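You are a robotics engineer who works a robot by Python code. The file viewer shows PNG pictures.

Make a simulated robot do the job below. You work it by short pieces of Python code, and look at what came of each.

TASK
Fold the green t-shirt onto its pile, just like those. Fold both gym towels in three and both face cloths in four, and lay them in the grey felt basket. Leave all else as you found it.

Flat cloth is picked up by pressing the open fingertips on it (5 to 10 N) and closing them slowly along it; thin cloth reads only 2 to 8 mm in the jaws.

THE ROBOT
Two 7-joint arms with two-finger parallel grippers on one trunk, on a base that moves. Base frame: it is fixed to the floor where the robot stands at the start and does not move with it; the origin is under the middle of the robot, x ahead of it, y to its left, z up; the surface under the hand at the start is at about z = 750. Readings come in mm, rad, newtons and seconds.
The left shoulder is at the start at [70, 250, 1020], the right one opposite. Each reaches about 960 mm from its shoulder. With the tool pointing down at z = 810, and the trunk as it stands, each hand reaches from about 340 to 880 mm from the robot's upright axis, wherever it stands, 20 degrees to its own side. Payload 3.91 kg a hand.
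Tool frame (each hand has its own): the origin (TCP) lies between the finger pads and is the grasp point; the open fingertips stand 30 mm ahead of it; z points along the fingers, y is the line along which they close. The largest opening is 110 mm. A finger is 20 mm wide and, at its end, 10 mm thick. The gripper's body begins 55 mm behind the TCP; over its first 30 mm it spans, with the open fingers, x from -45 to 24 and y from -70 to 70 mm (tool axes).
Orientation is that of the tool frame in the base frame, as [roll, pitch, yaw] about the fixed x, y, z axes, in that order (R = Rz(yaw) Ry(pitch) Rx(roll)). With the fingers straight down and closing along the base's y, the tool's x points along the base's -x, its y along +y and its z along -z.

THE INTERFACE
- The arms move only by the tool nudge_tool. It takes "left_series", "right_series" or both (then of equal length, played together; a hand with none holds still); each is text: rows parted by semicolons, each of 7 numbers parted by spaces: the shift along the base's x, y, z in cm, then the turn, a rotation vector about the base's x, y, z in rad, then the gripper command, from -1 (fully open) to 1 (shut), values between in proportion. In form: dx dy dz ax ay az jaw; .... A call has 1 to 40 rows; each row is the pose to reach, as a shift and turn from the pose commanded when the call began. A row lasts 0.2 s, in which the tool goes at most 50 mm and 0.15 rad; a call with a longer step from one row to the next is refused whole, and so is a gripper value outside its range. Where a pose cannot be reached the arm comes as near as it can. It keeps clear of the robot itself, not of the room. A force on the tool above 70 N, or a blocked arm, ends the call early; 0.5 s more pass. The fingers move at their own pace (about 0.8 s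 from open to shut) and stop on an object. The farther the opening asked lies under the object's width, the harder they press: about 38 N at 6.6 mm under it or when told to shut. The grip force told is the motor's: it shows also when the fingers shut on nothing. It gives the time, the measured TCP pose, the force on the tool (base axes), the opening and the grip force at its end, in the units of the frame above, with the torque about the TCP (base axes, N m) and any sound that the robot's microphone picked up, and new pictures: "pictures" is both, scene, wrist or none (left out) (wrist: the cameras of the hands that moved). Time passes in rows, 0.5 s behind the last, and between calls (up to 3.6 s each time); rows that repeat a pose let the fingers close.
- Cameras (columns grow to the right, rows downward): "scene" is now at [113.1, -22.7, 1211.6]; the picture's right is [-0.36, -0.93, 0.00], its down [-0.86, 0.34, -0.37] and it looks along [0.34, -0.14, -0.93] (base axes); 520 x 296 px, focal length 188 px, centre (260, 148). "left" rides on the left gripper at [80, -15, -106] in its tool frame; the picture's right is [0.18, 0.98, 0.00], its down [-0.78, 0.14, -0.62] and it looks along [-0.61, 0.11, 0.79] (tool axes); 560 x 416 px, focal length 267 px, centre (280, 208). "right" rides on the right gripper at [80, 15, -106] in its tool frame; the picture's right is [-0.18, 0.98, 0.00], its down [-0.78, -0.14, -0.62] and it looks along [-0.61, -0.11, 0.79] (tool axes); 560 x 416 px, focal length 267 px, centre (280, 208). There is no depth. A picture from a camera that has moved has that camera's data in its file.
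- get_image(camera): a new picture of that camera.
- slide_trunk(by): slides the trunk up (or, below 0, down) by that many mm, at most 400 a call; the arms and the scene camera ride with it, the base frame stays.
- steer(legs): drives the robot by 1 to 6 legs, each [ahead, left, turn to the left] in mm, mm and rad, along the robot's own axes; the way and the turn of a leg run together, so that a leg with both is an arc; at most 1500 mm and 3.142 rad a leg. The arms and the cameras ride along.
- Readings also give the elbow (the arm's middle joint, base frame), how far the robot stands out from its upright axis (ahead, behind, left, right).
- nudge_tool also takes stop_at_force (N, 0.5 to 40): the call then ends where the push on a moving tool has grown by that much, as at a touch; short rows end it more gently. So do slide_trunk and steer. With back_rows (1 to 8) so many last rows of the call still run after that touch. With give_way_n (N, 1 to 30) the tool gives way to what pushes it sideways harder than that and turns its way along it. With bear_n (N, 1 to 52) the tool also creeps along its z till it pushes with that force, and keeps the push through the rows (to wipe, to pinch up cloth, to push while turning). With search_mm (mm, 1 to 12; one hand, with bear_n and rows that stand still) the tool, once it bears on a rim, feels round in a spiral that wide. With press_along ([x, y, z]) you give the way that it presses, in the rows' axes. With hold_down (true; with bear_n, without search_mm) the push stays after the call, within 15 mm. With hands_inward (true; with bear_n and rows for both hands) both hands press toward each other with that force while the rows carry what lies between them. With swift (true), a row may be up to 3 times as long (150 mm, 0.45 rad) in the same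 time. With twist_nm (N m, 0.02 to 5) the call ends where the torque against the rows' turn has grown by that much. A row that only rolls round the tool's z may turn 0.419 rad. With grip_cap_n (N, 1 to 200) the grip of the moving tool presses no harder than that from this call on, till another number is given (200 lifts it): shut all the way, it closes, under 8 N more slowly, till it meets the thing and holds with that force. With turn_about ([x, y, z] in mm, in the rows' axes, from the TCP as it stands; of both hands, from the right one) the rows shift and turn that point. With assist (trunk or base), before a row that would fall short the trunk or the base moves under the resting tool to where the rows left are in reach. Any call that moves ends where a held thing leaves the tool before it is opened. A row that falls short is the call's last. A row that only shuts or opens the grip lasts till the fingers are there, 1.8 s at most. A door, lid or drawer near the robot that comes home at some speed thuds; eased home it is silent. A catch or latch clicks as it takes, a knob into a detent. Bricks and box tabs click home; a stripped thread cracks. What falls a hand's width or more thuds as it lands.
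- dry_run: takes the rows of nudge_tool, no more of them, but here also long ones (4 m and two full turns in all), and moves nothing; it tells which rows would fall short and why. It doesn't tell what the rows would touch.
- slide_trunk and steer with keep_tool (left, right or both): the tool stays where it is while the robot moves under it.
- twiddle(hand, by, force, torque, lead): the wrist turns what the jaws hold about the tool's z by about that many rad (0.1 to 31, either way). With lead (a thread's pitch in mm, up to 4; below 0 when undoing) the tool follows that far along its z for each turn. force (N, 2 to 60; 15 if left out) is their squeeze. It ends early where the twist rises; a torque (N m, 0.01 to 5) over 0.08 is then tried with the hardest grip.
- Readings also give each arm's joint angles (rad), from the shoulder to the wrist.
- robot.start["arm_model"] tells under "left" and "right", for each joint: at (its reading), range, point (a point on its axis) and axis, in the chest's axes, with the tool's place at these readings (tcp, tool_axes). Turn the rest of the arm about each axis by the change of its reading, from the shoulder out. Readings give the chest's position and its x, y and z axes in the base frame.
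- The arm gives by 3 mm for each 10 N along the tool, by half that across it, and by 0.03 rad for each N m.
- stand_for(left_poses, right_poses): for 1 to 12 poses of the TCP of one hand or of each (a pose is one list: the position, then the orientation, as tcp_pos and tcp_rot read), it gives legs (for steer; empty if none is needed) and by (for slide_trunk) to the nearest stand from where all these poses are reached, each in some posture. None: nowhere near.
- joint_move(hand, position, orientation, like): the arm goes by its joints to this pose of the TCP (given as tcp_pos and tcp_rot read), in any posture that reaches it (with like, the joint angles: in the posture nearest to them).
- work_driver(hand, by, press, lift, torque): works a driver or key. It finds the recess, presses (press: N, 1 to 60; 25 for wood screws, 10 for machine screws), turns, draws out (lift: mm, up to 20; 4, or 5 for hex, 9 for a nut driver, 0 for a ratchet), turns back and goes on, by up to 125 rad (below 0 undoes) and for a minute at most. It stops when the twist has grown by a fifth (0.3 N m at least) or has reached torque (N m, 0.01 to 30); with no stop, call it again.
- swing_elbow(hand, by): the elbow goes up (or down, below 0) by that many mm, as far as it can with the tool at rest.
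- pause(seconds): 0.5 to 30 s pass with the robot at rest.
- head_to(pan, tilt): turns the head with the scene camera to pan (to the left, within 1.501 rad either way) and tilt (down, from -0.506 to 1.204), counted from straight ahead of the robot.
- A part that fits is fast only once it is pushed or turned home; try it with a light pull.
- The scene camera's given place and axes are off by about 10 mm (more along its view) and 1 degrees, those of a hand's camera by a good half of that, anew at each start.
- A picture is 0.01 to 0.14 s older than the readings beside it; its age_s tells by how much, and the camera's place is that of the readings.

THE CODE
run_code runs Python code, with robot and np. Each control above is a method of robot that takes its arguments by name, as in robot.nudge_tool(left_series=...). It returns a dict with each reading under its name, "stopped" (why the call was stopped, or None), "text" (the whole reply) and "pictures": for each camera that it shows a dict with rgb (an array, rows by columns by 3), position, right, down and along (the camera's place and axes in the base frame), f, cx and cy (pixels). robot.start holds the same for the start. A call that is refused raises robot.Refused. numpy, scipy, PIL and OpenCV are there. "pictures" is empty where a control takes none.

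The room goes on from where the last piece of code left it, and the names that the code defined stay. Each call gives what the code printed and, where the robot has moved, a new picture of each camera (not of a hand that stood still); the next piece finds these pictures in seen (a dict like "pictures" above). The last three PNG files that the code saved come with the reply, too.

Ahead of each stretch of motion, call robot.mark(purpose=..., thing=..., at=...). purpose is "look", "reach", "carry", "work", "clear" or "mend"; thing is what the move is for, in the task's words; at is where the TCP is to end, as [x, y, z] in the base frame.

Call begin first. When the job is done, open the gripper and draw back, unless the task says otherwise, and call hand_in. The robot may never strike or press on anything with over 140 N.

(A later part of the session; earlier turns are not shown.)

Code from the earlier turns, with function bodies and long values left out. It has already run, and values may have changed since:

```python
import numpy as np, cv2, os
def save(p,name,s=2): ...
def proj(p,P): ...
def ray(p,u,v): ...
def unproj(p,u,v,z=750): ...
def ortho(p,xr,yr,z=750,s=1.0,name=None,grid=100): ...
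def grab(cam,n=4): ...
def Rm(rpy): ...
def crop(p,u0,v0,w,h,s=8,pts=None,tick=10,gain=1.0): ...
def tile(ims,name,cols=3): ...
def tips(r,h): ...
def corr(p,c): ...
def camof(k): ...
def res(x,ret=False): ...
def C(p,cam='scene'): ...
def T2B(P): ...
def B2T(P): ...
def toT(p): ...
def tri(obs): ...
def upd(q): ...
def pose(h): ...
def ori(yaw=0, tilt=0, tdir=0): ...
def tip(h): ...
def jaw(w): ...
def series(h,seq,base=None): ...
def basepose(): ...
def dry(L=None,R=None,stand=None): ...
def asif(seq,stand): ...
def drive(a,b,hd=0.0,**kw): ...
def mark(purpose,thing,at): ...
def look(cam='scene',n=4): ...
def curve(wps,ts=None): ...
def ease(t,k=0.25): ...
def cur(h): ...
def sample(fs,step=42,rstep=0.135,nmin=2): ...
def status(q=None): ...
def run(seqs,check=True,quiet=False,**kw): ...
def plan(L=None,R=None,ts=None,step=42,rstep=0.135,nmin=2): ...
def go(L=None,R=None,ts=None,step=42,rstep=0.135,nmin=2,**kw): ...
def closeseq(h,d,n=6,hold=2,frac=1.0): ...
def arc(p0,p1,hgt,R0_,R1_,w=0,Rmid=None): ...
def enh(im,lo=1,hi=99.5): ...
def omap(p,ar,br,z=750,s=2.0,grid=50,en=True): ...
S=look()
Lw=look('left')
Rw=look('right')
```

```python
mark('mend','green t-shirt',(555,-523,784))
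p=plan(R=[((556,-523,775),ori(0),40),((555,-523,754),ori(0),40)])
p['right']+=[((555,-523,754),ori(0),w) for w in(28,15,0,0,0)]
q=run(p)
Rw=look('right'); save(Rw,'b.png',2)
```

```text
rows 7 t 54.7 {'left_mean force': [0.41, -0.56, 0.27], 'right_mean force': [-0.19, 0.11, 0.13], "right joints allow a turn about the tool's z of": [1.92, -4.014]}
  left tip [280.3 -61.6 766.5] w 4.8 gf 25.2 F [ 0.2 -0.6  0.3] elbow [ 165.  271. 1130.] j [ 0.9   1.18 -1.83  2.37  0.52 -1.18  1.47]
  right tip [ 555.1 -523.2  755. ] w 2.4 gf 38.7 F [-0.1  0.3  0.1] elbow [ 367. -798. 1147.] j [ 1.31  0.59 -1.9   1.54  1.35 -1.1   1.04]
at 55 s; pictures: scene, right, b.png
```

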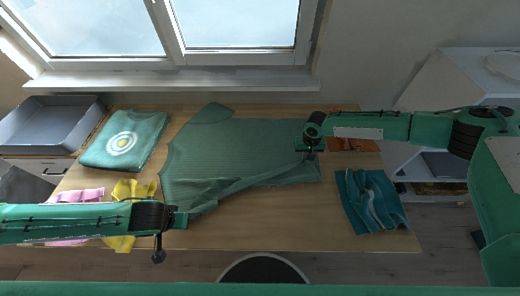

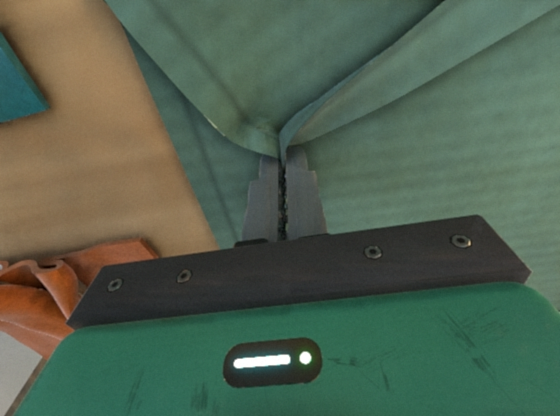

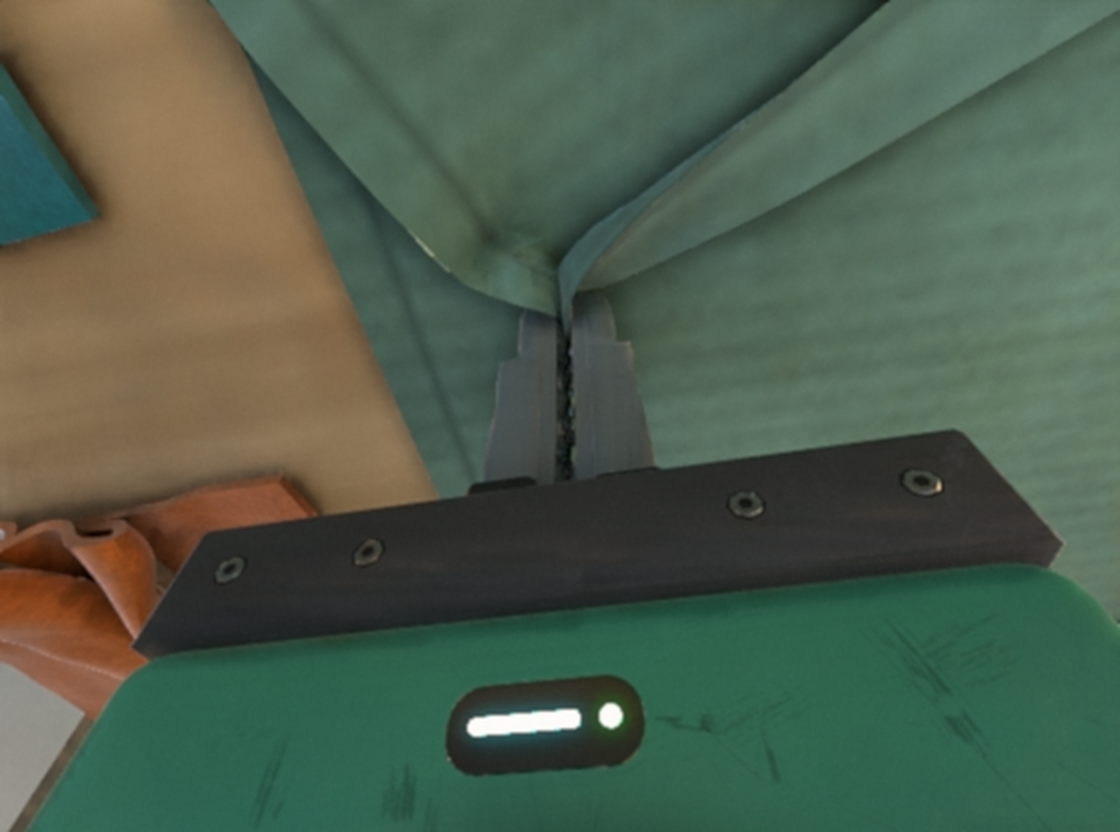

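```python
mark('mend','green t-shirt',(320,-562,792))
tl=tip('left')
fs={'right':arc(tip('right'),(322,-564,763),85,pose('right')[1],ori(0,25,0)),
    'left':curve([cur('left'),(tl+[0,5,22],ori(0,8,0),0),((266,-48,766),ori(0,5,0),0)],[0,.6,1])}
q=run(sample(fs,step=34,rstep=0.1))
S=look()
omap(S,(180,950),(-650,200),s=1.5).save('a.png')
```

```text
rows 13 t 58.7 {"left joints allow a turn about the tool's z of": [4.712, -1.745], "right joints allow a turn about the tool's z of": [2.967, -5.236]}
  left tip [265.3 -48.2 765.3] w 4.8 gf 24.8 F [ 0.5 -0.2  0. ] elbow [ 156.  277. 1140.] j [ 0.92  1.22 -1.83  2.36  0.64 -1.16  1.39]
  right tip [ 321.9 -563.9  762.9] w 2.4 gf 38.3 F [ 0.3  0.5 -0.4] elbow [ 259. -901. 1115.] j [ 1.1   0.93 -2.13  2.35  0.2  -1.28  1.84]
at 59 s; pictures: scene, right, left, a.png
```

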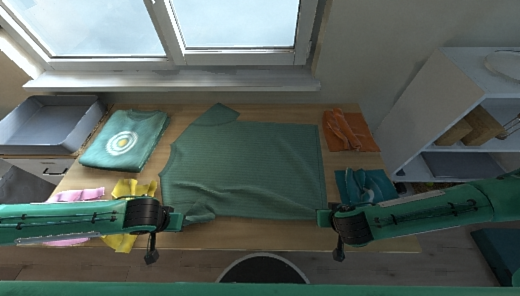

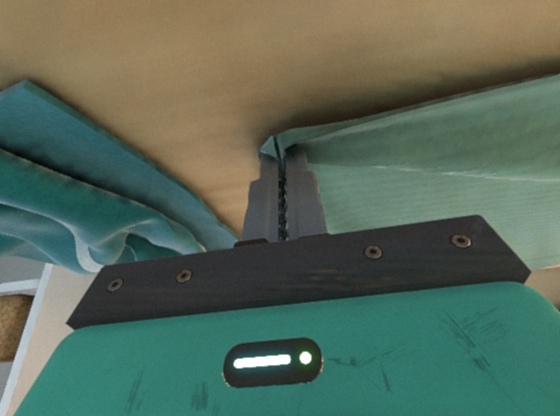

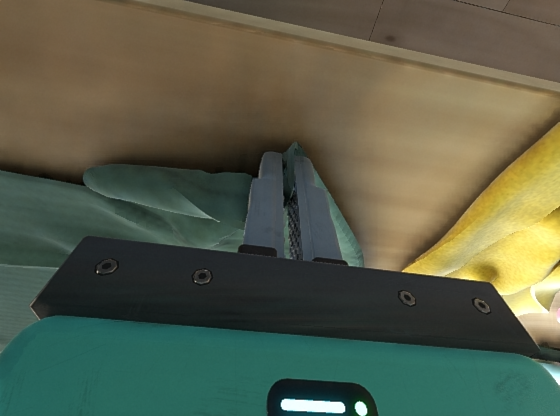

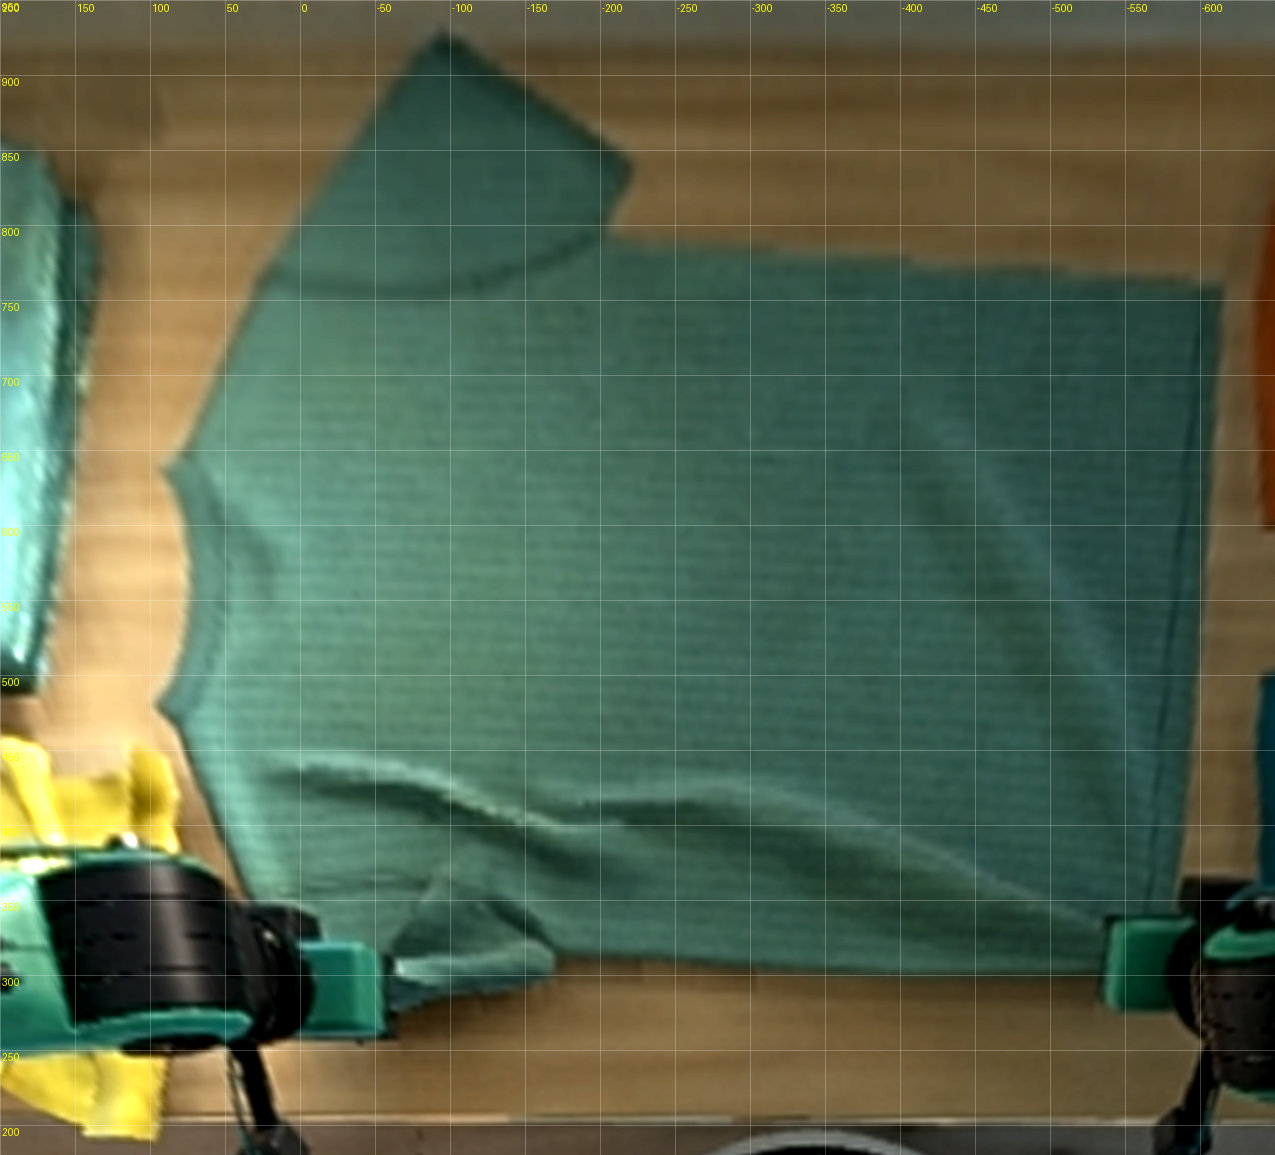

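```python
mark('mend','green t-shirt',(280,-70,860))
tl,Rl,_=cur('left'); tr,Rr,_=cur('right')
s={'left':[(tl,Rl,20),(tl+[-3,0,0],Rl,40),(tl+[-10,0,3],Rl,50)],'right':[(tr,Rr,20),(tr+[-3,0,0],Rr,40),(tr+[-10,0,3],Rr,50)]}
p=sample({'left':curve([s['left'][-1],((262,-55,795),ori(0,0,0),50),((300,-75,835),ori(0,12,180),50)]),
          'right':curve([s['right'][-1],((315,-564,795),ori(0,15,0),50),((330,-560,830),ori(0,0,0),50)])})
q=run({h:s[h]+p[h] for h in s})
S=look(); Lw=look('left'); Rw=look('right')
omap(S,(180,950),(-650,200),s=1.2).save('a.png')
tile([omap(Lw,(170,450),(-260,80),z=755,s=2.6),omap(Rw,(200,480),(-680,-340),z=755,s=2.6)],'b.png',2)
```

```text
rows 8 t 61.8 {"left joints allow a turn about the tool's z of": [4.189, -1.745], "right joints allow a turn about the tool's z of": [1.571, -4.712]}
  left tip [300.6 -74.9 834.6] w 50.7 gf 0.2 F [-0.1  0.3  0.6] elbow [ 213.  256. 1151.] j [ 1.12  1.1  -1.68  2.27  1.26 -1.4   1.2 ]
  right tip [ 330.1 -559.9  830.1] w 50.3 gf 0.0 F [-0.4  0.   0.2] elbow [ 282. -904. 1186.] j [ 1.39  0.94 -2.02  2.31  1.06 -1.22  1.5 ]
at 62 s; pictures: scene, right, left, a.png, b.png
```

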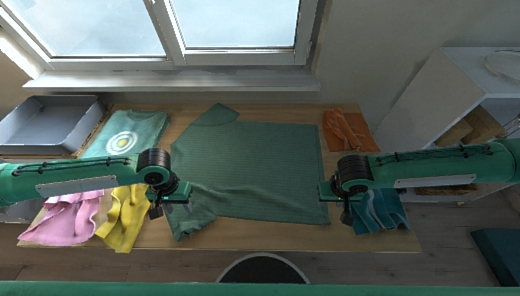

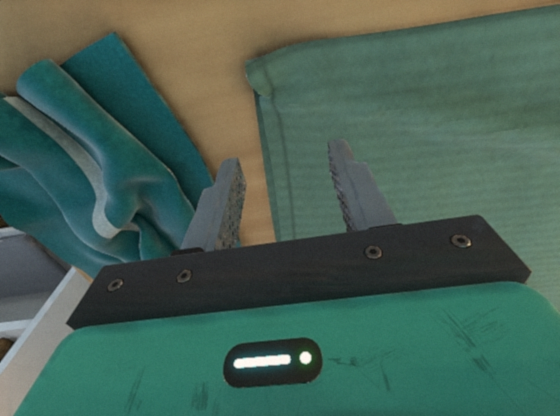

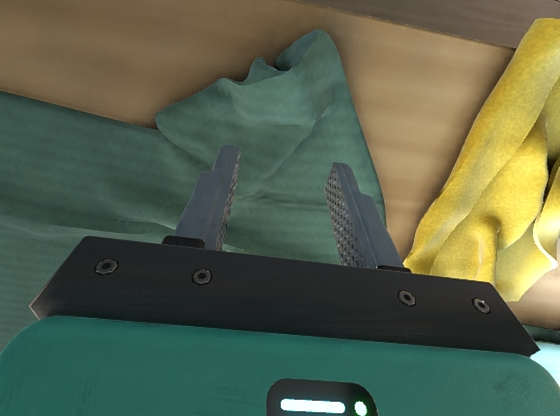

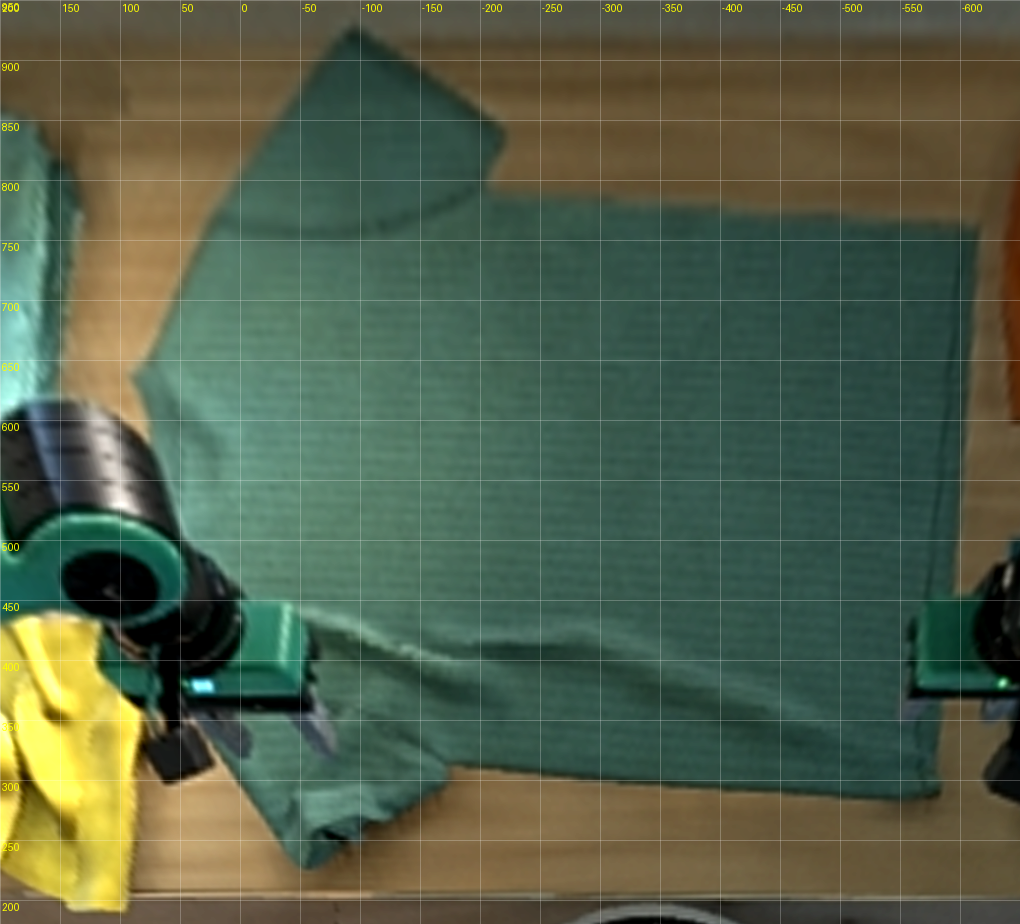

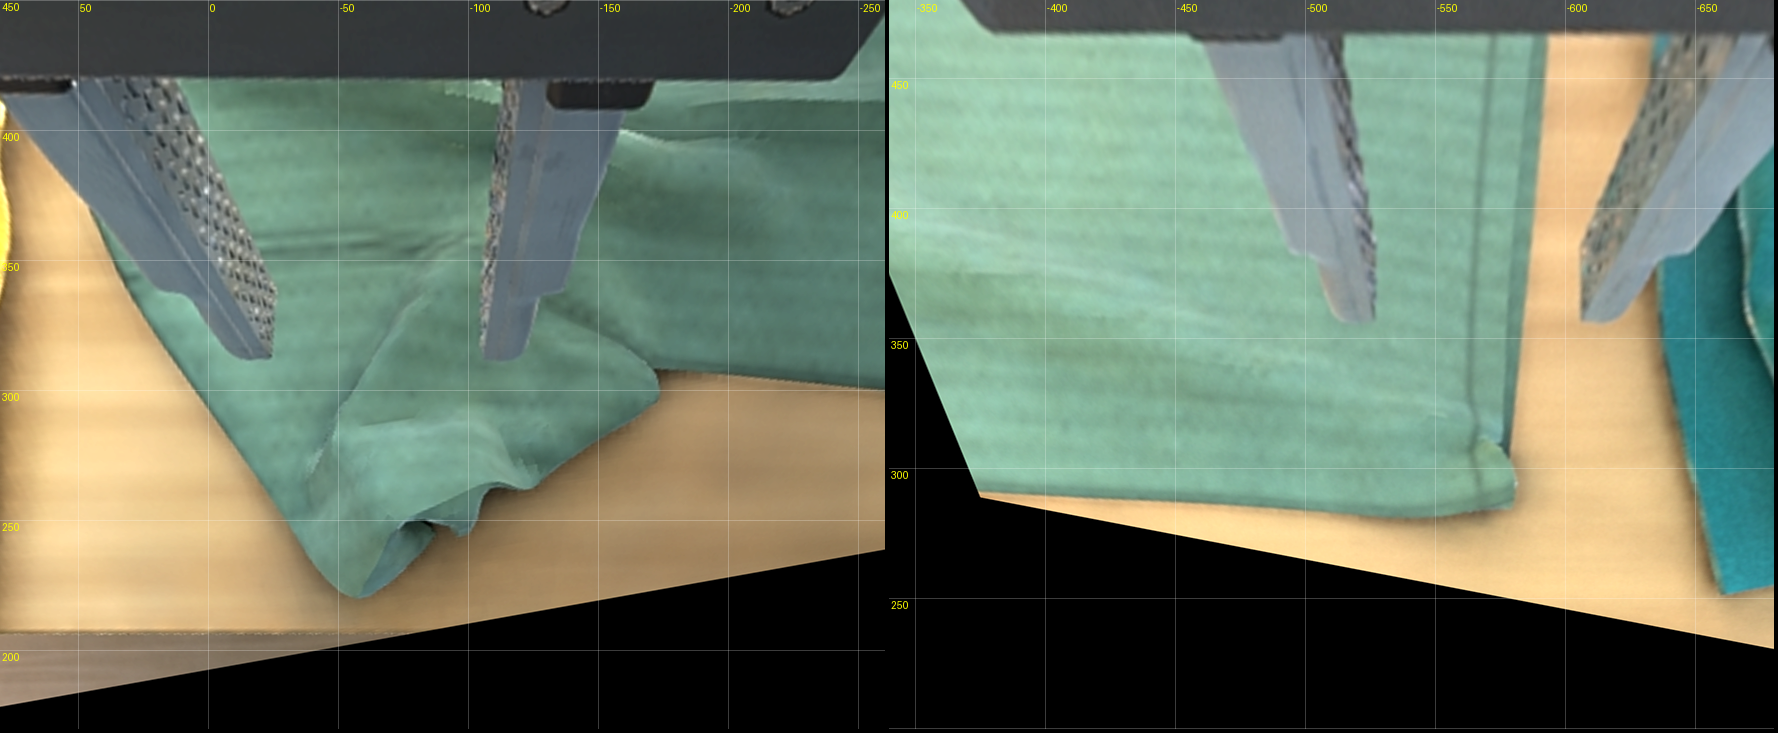

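```python
def pinch(L=None,R=None,via=None,force=7,z0=750,wait=4,shift=None,n=5,step=42):
    # L/R: (a,b,orientation,opening); approach, bear, close
    G={h:g for h,g in(('left',L),('right',R)) if g is not None}; via=via or {}; shift=shift or {}
    zz={h:(z0[h] if isinstance(z0,dict) else z0) for h in G}
    def at(h,d):
        a,b,Rr,w=G[h]; low=10*abs(Rr[2,0])+(w/2+10)*abs(Rr[2,1]); return (np.array([a,b,zz[h]+low])-Rr[:,2]*d,Rr,w)
    wp={h:list(via.get(h,[]))+[at(h,32),at(h,7)] for h in G}
    q=run(plan(wp.get('left'),wp.get('right'),step=step),quiet=True)
    if q['stopped']: status(); return q
    s={}
    for h in G:
        t,Rr,w=at(h,1); d=np.asarray(shift.get(h,(0,0,0)),float)
        ws=[w-(w-12)*i/(n-1) for i in range(1,n)]+[0,0,0]
        s[h]=[at(h,3)]+[(t,Rr,w)]*wait+[(t+d*(w-max(wi,3))/2,Rr,wi) for wi in ws]
    return run(s,bear_n=force)
mark('reach','green t-shirt',(237,-58,780))
q=pinch(L=(237,-58,ori(0),36),R=(300,-555,ori(-4,20,0),36),shift={'right':(0,.6,0)})
Lw=look('left'); Rw=look('right')
```

```text
rows 12 t 66.7 {'left_mean force': [0.78, -1.23, 6.38], 'right_mean force': [0.51, -1.59, 7.64], "left joints allow a turn about the tool's z of": [4.712, -1.745], "right joints allow a turn about the tool's z of": [2.967, -5.236]}
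  left tip [237.6 -59.7 750.8] w 4.1 gf 38.5 F [ 0.5 -1.4  7.4] elbow [ 163.  270. 1127.] j [ 0.87  1.18 -1.84  2.35  0.68 -1.17  1.4 ]
  right tip [ 300.1 -545.3  754.3] w 3.1 gf 9.5 F [-0.3 -1.7  7.2] elbow [ 272. -884. 1102.] j [ 1.08  0.86 -2.12  2.34  0.28 -1.31  1.93]
at 67 s; pictures: scene, right, left
```

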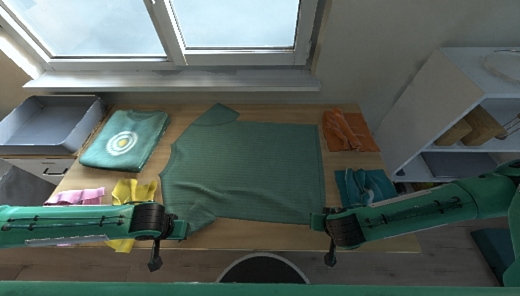

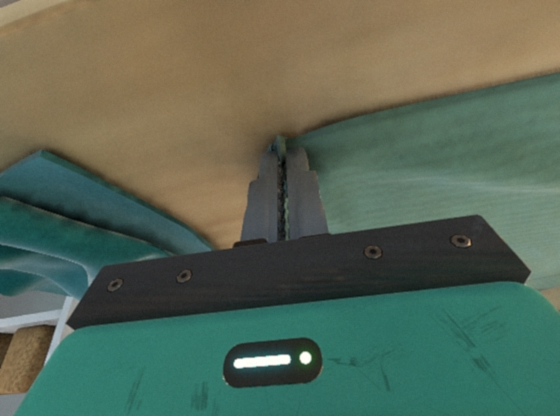

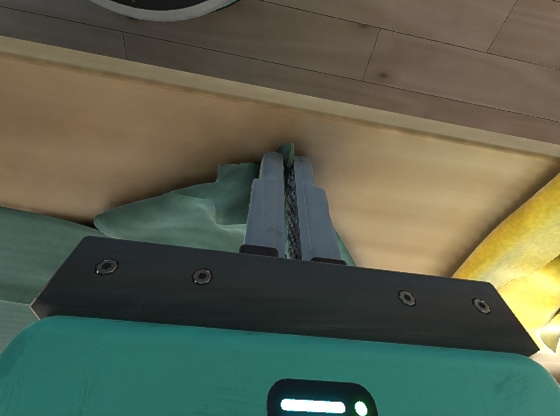

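```python
mark('work','green t-shirt',(580,-76,792))
fs={'left':arc(tip('left'),(565,-74,768),140,pose('left')[1],ori(-4,40,176)),
    'right':arc(tip('right'),(443,-562,764),62,pose('right')[1],ori(-4,52,176))}
q=run(sample(fs,step=38,rstep=0.1))
S=look(); Lw=look('left'); Rw=look('right')
omap(S,(300,950),(-680,180),s=1.6).save('a.png')
```

```text
rows 18 t 70.8 {"left joints allow a turn about the tool's z of": [3.316, -2.618], "right joints allow a turn about the tool's z of": [2.618, -3.665]}
  left tip [565.5 -72.5 766. ] w 4.1 gf 38.0 F [-1.   1.2  2.6] elbow [ 385.   33. 1090.] j [ 1.17  0.36 -1.64  0.74  1.68 -1.81  0.32]
  right tip [ 442.9 -561.3  761.8] w 3.1 gf 9.5 F [-0.5  0.1  2.2] elbow [ 372. -767. 1108.] j [ 1.21  0.5  -1.91  1.15  2.08 -1.68  0.65]
at 71 s; pictures: scene, right, left, a.png
```

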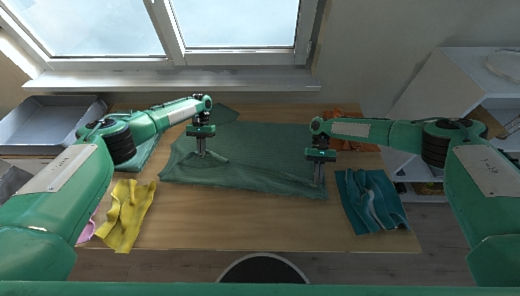

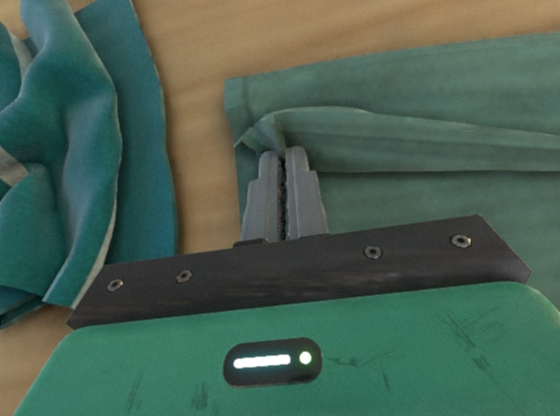

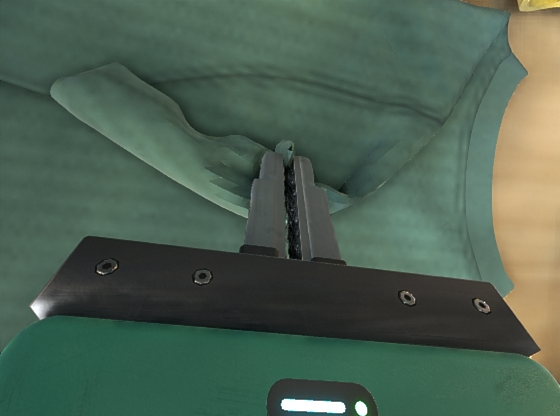

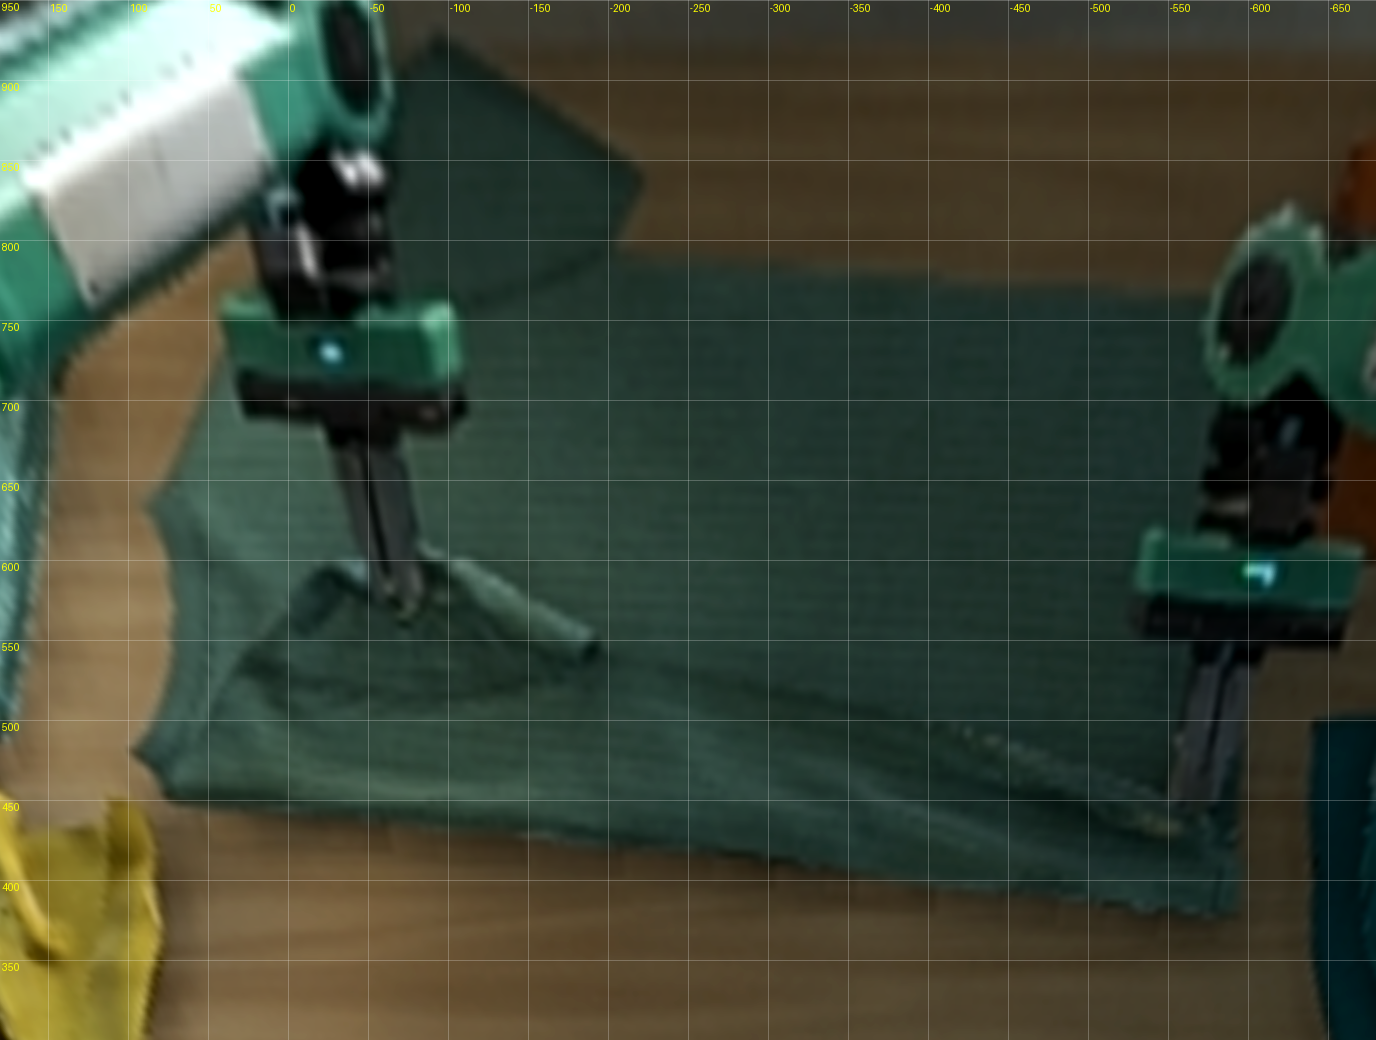

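```python
mark('work','green t-shirt',(410,-66,935))
q=go(L=[((520,-71,840),ori(-4,38,176),0),((455,-68,890),ori(-4,32,176),0),((400,-65,908),ori(-4,28,176),0)],step=32)
S=look(); Lw=look('left')
omap(S,(300,950),(-680,180),s=1.3).save('a.png'); omap(Lw,(300,600),(-300,180),s=2).save('b.png')
```

```text
rows 11 t 73.5 {"left joints allow a turn about the tool's z of": [3.84, -2.094]}
  left tip [399.5 -65.1 907.8] w 4.1 gf 37.6 F [-0.5  1.   0.4] elbow [ 279.  218. 1169.] j [ 1.29  0.93 -1.58  1.9   1.72 -1.71  0.91]
  right tip [ 443.1 -560.8  761.8] w 3.1 gf 9.3 F [-0.7  0.1  2.4] elbow [ 372. -766. 1107.] j [ 1.21  0.5  -1.91  1.15  2.08 -1.68  0.65]
at 74 s; pictures: scene, left, a.png, b.png
```

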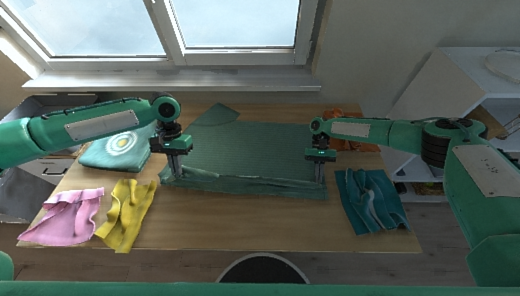

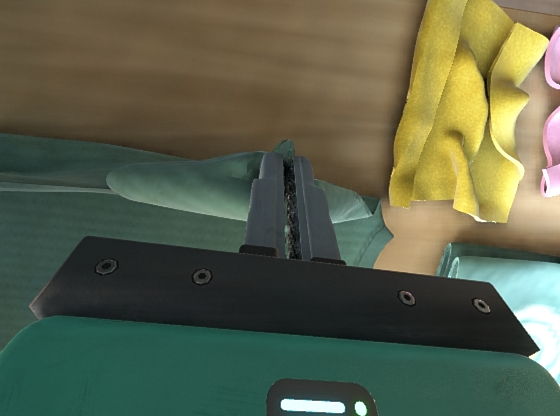

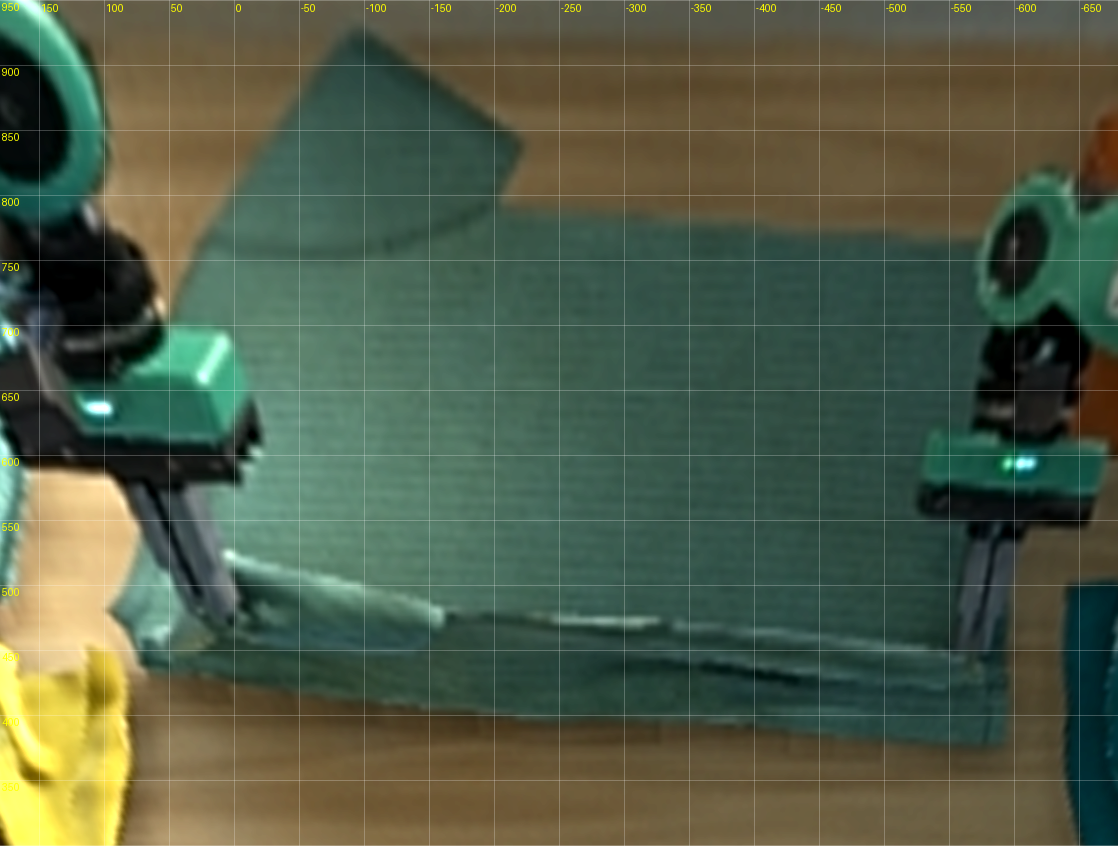

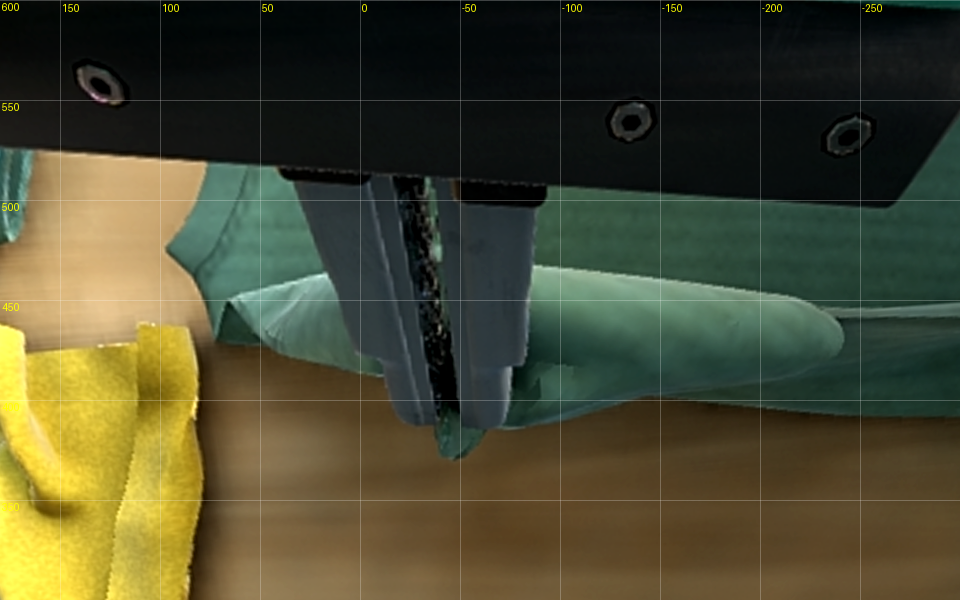

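```python
mark('work','green t-shirt',(535,-72,790))
q=go(L=[((460,-68,850),ori(-4,42,176),0),((500,-71,800),ori(-4,52,176),0),((512,-72,770),ori(-4,56,176),0)],step=30)
S=look(); Lw=look('left')
omap(S,(300,950),(-680,180),s=1.5).save('a.png'); save(Lw,'b.png',2)
```

```text
rows 9 t 76.1 {"left joints allow a turn about the tool's z of": [3.142, -2.793]}
  left tip [511.7 -72.4 770.2] w 4.1 gf 38.8 F [-0.4  2.2  3.8] elbow [ 388.   18. 1086.] j [ 1.17  0.32 -1.84  0.68  1.92 -1.96  0.29]
  right tip [ 443.  -561.1  761.9] w 3.1 gf 9.3 F [-0.2  0.7  1.7] elbow [ 372. -766. 1108.] j [ 1.21  0.5  -1.91  1.15  2.07 -1.67  0.65]
at 76 s; pictures: scene, left, a.png, b.png
```

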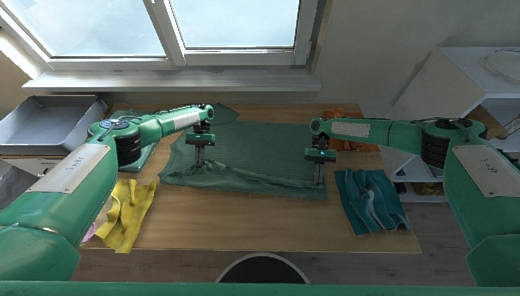

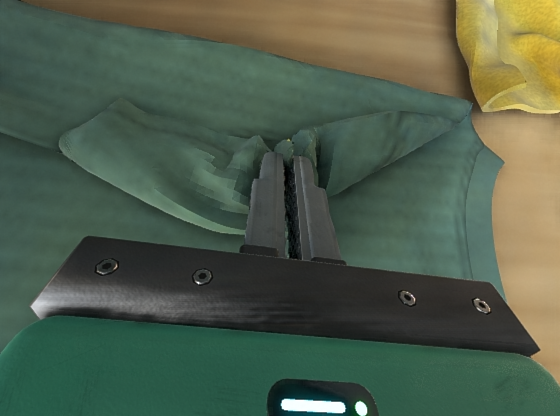

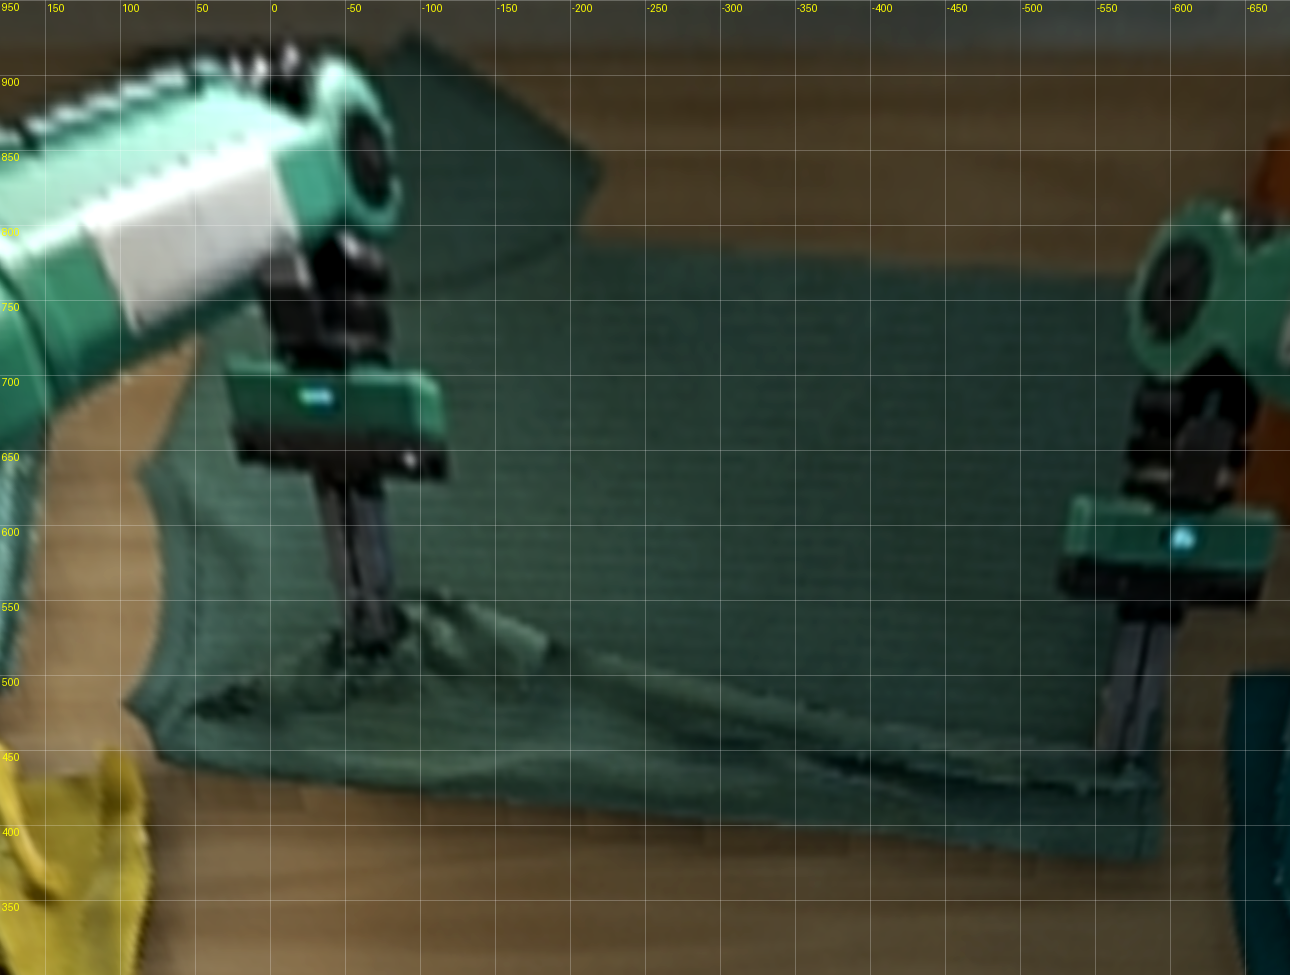

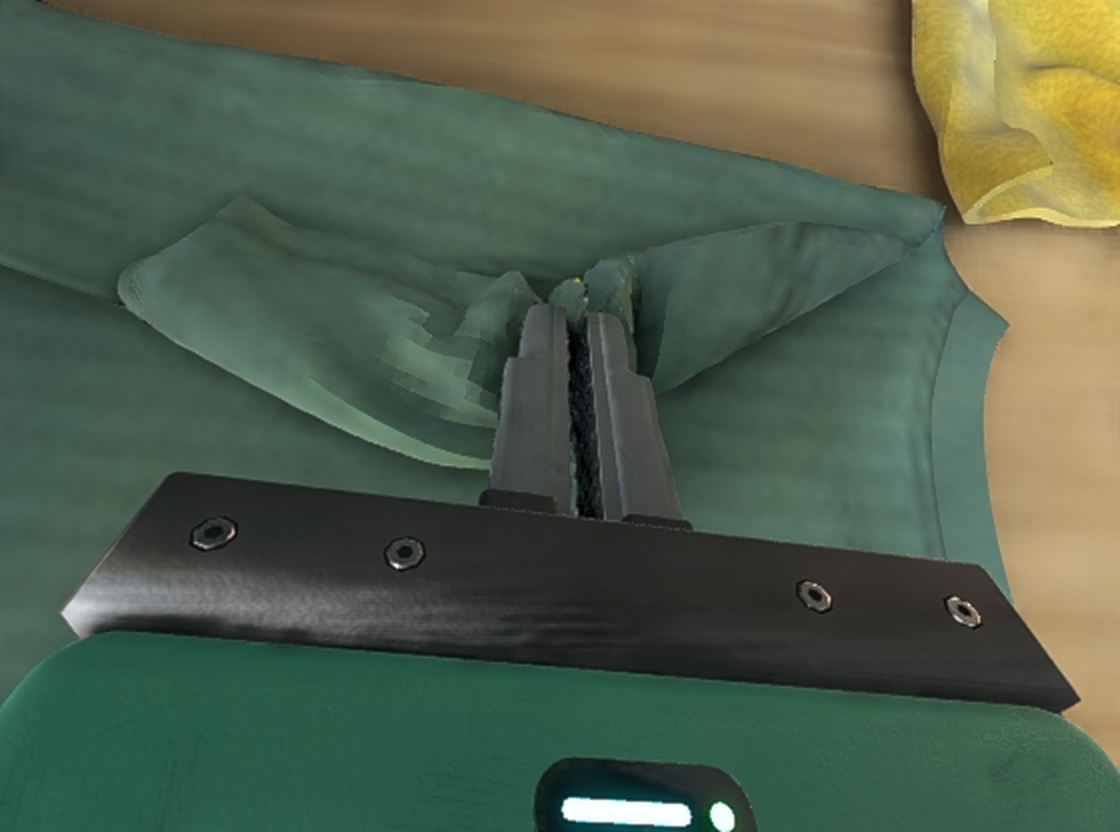

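```python
mark('clear','green t-shirt',(640,-80,850))
tl,Rl,_=cur('left'); tr,Rr,_=cur('right')
s={'left':[(tl,Rl,18),(tl,Rl,36),(tl+[4,0,-1],Rl,50)],'right':[(tr+[4,0,0],Rr,18),(tr+[6,-2,0],Rr,36),(tr+[10,0,0],Rr,46)]}
p=sample({'left':curve([s['left'][-1],((550,-76,766),ori(-4,42,176),50),((600,-80,764),ori(-4,30,176),50),((635,-82,790),ori(-4,15,176),50),((640,-82,835),ori(-4,0,176),50)]),
          'right':curve([s['right'][-1],((475,-560,762),ori(-4,48,176),46),((510,-561,762),ori(-4,36,176),46),((560,-568,795),ori(-4,18,176),44),((650,-578,835),ori(-4,0,176),40)])},step=32,rstep=0.11)
q=run({h:s[h]+p[h] for h in s})
S=look(); Lw=look('left')
omap(S,(300,950),(-680,180),s=1.6).save('a.png'); save(Lw,'b.png',2)
```

```text
rows 17 t 80.3 {"left joints allow a turn about the tool's z of": [3.491, -2.269], "right joints allow a turn about the tool's z of": [2.094, -3.665]}
  left tip [640.3 -81.4 834.1] w 50.3 gf 0.0 F [ 0.1 -0.   0.3] elbow [ 362.  134. 1184.] j [ 1.41  0.64 -1.8   1.35  1.51 -1.23  0.66]
  right tip [ 650.5 -577.7  834.3] w 40.1 gf 0.1 F [0.  0.1 0.3] elbow [ 381. -794. 1198.] j [ 1.47  0.58 -1.89  1.3   1.59 -1.18  0.81]
at 80 s; pictures: scene, right, left, a.png, b.png
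```

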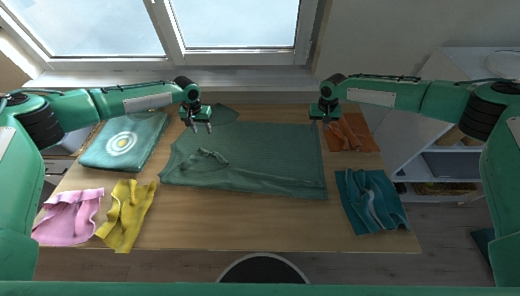

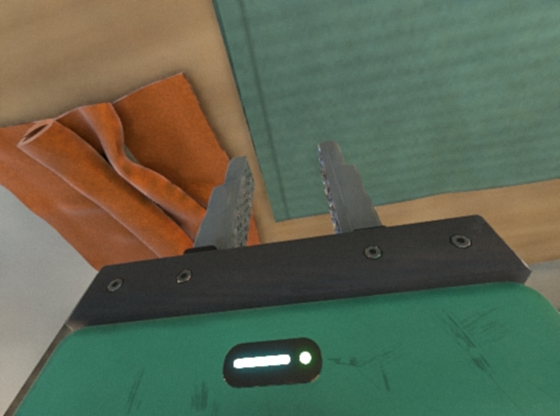

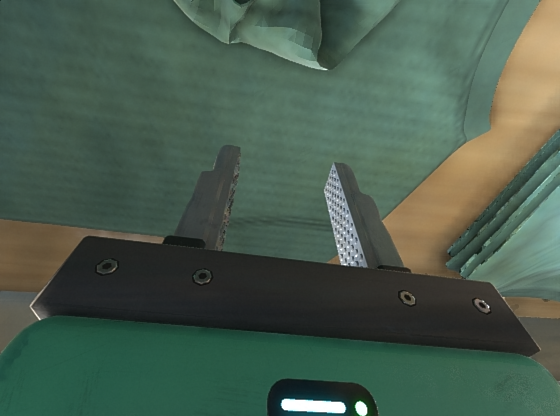

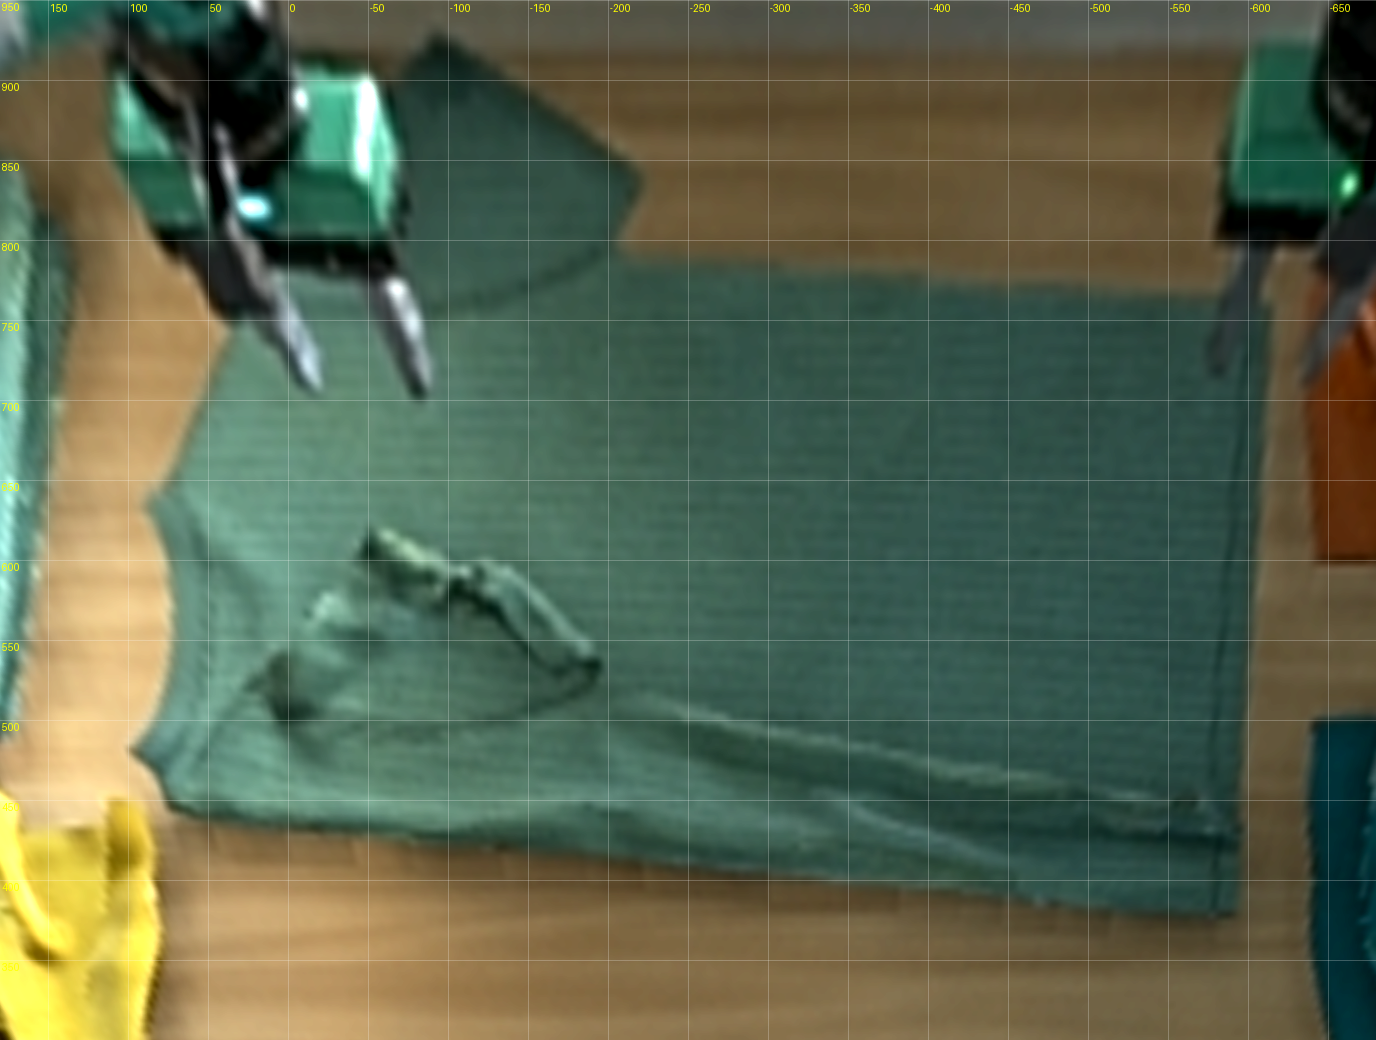

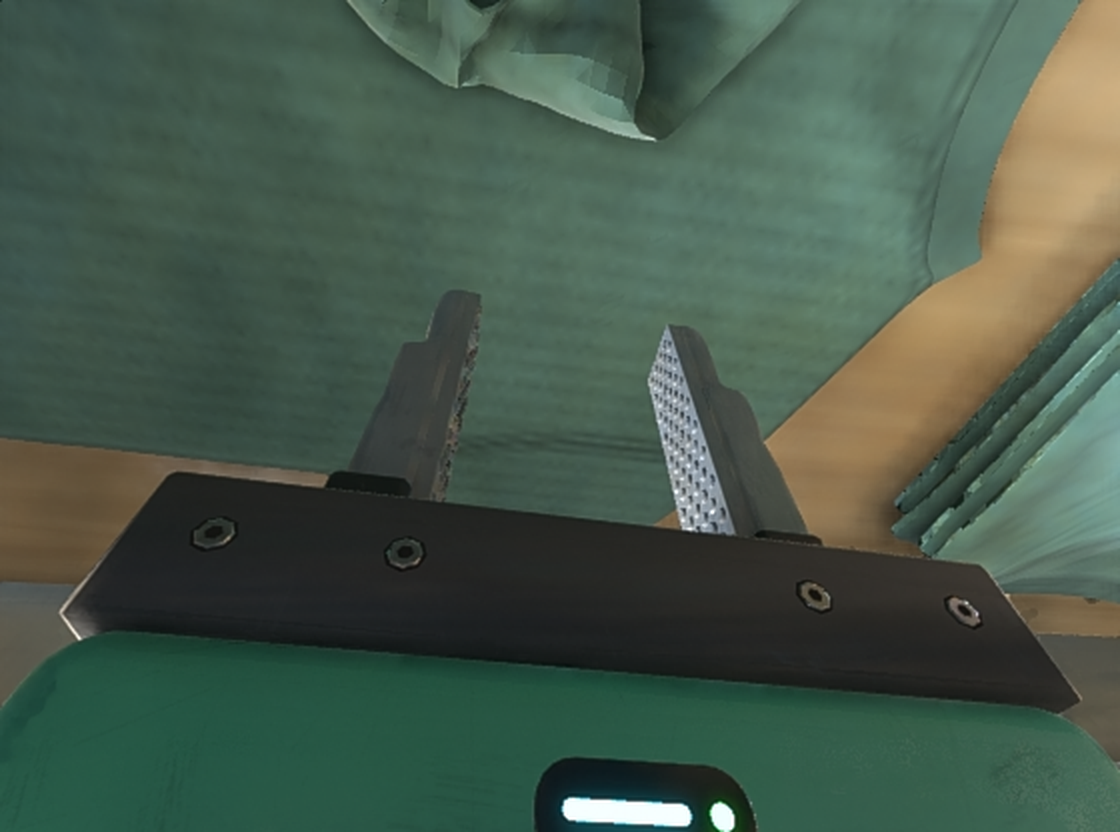

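```python
mark('reach','green t-shirt',(463,-25,783))
oa=ori(-5.5)
q=go(L=[((520,-40,815),oa,80),((464,-25,785),oa,80),((463,-25,760),oa,80)],R=[((490,-525,815),oa,80),((418,-503,785),oa,80),((417,-503,760),oa,80)],quiet=True)
mark('work','green t-shirt',(327,-44,783))
sl={'left':curve([((463,-25,755),oa,80),((327,-44,755),ori(0),80)]),'right':curve([((417,-503,755),oa,80),((327,-524,755),ori(0),80)])}
p=sample(sl,step=22)
s={h:[sl[h](0)]*4+p[h] for h in sl}
q=run(s,bear_n=4)
S=look()
omap(S,(200,950),(-680,180),s=1.4).save('a.png')
```

```text
rows 13 t 86.0 {"left joints allow a turn about the tool's z of": [4.538, -1.92], "right joints allow a turn about the tool's z of": [1.571, -4.887]}
  left tip [327.5 -43.7 751.6] w 78.9 gf 0.2 F [1.9 0.4 5.2] elbow [ 212.  258. 1156.] j [ 1.16  1.11 -1.97  2.17  0.91 -1.08  1.26]
  right tip [ 328.5 -523.2  754.1] w 79.9 gf 0.1 F [1.4 0.9 4.4] elbow [ 329. -850. 1149.] j [ 1.3   0.74 -2.13  2.17  0.92 -1.12  1.64]
at 86 s; pictures: scene, right, left, a.png
```

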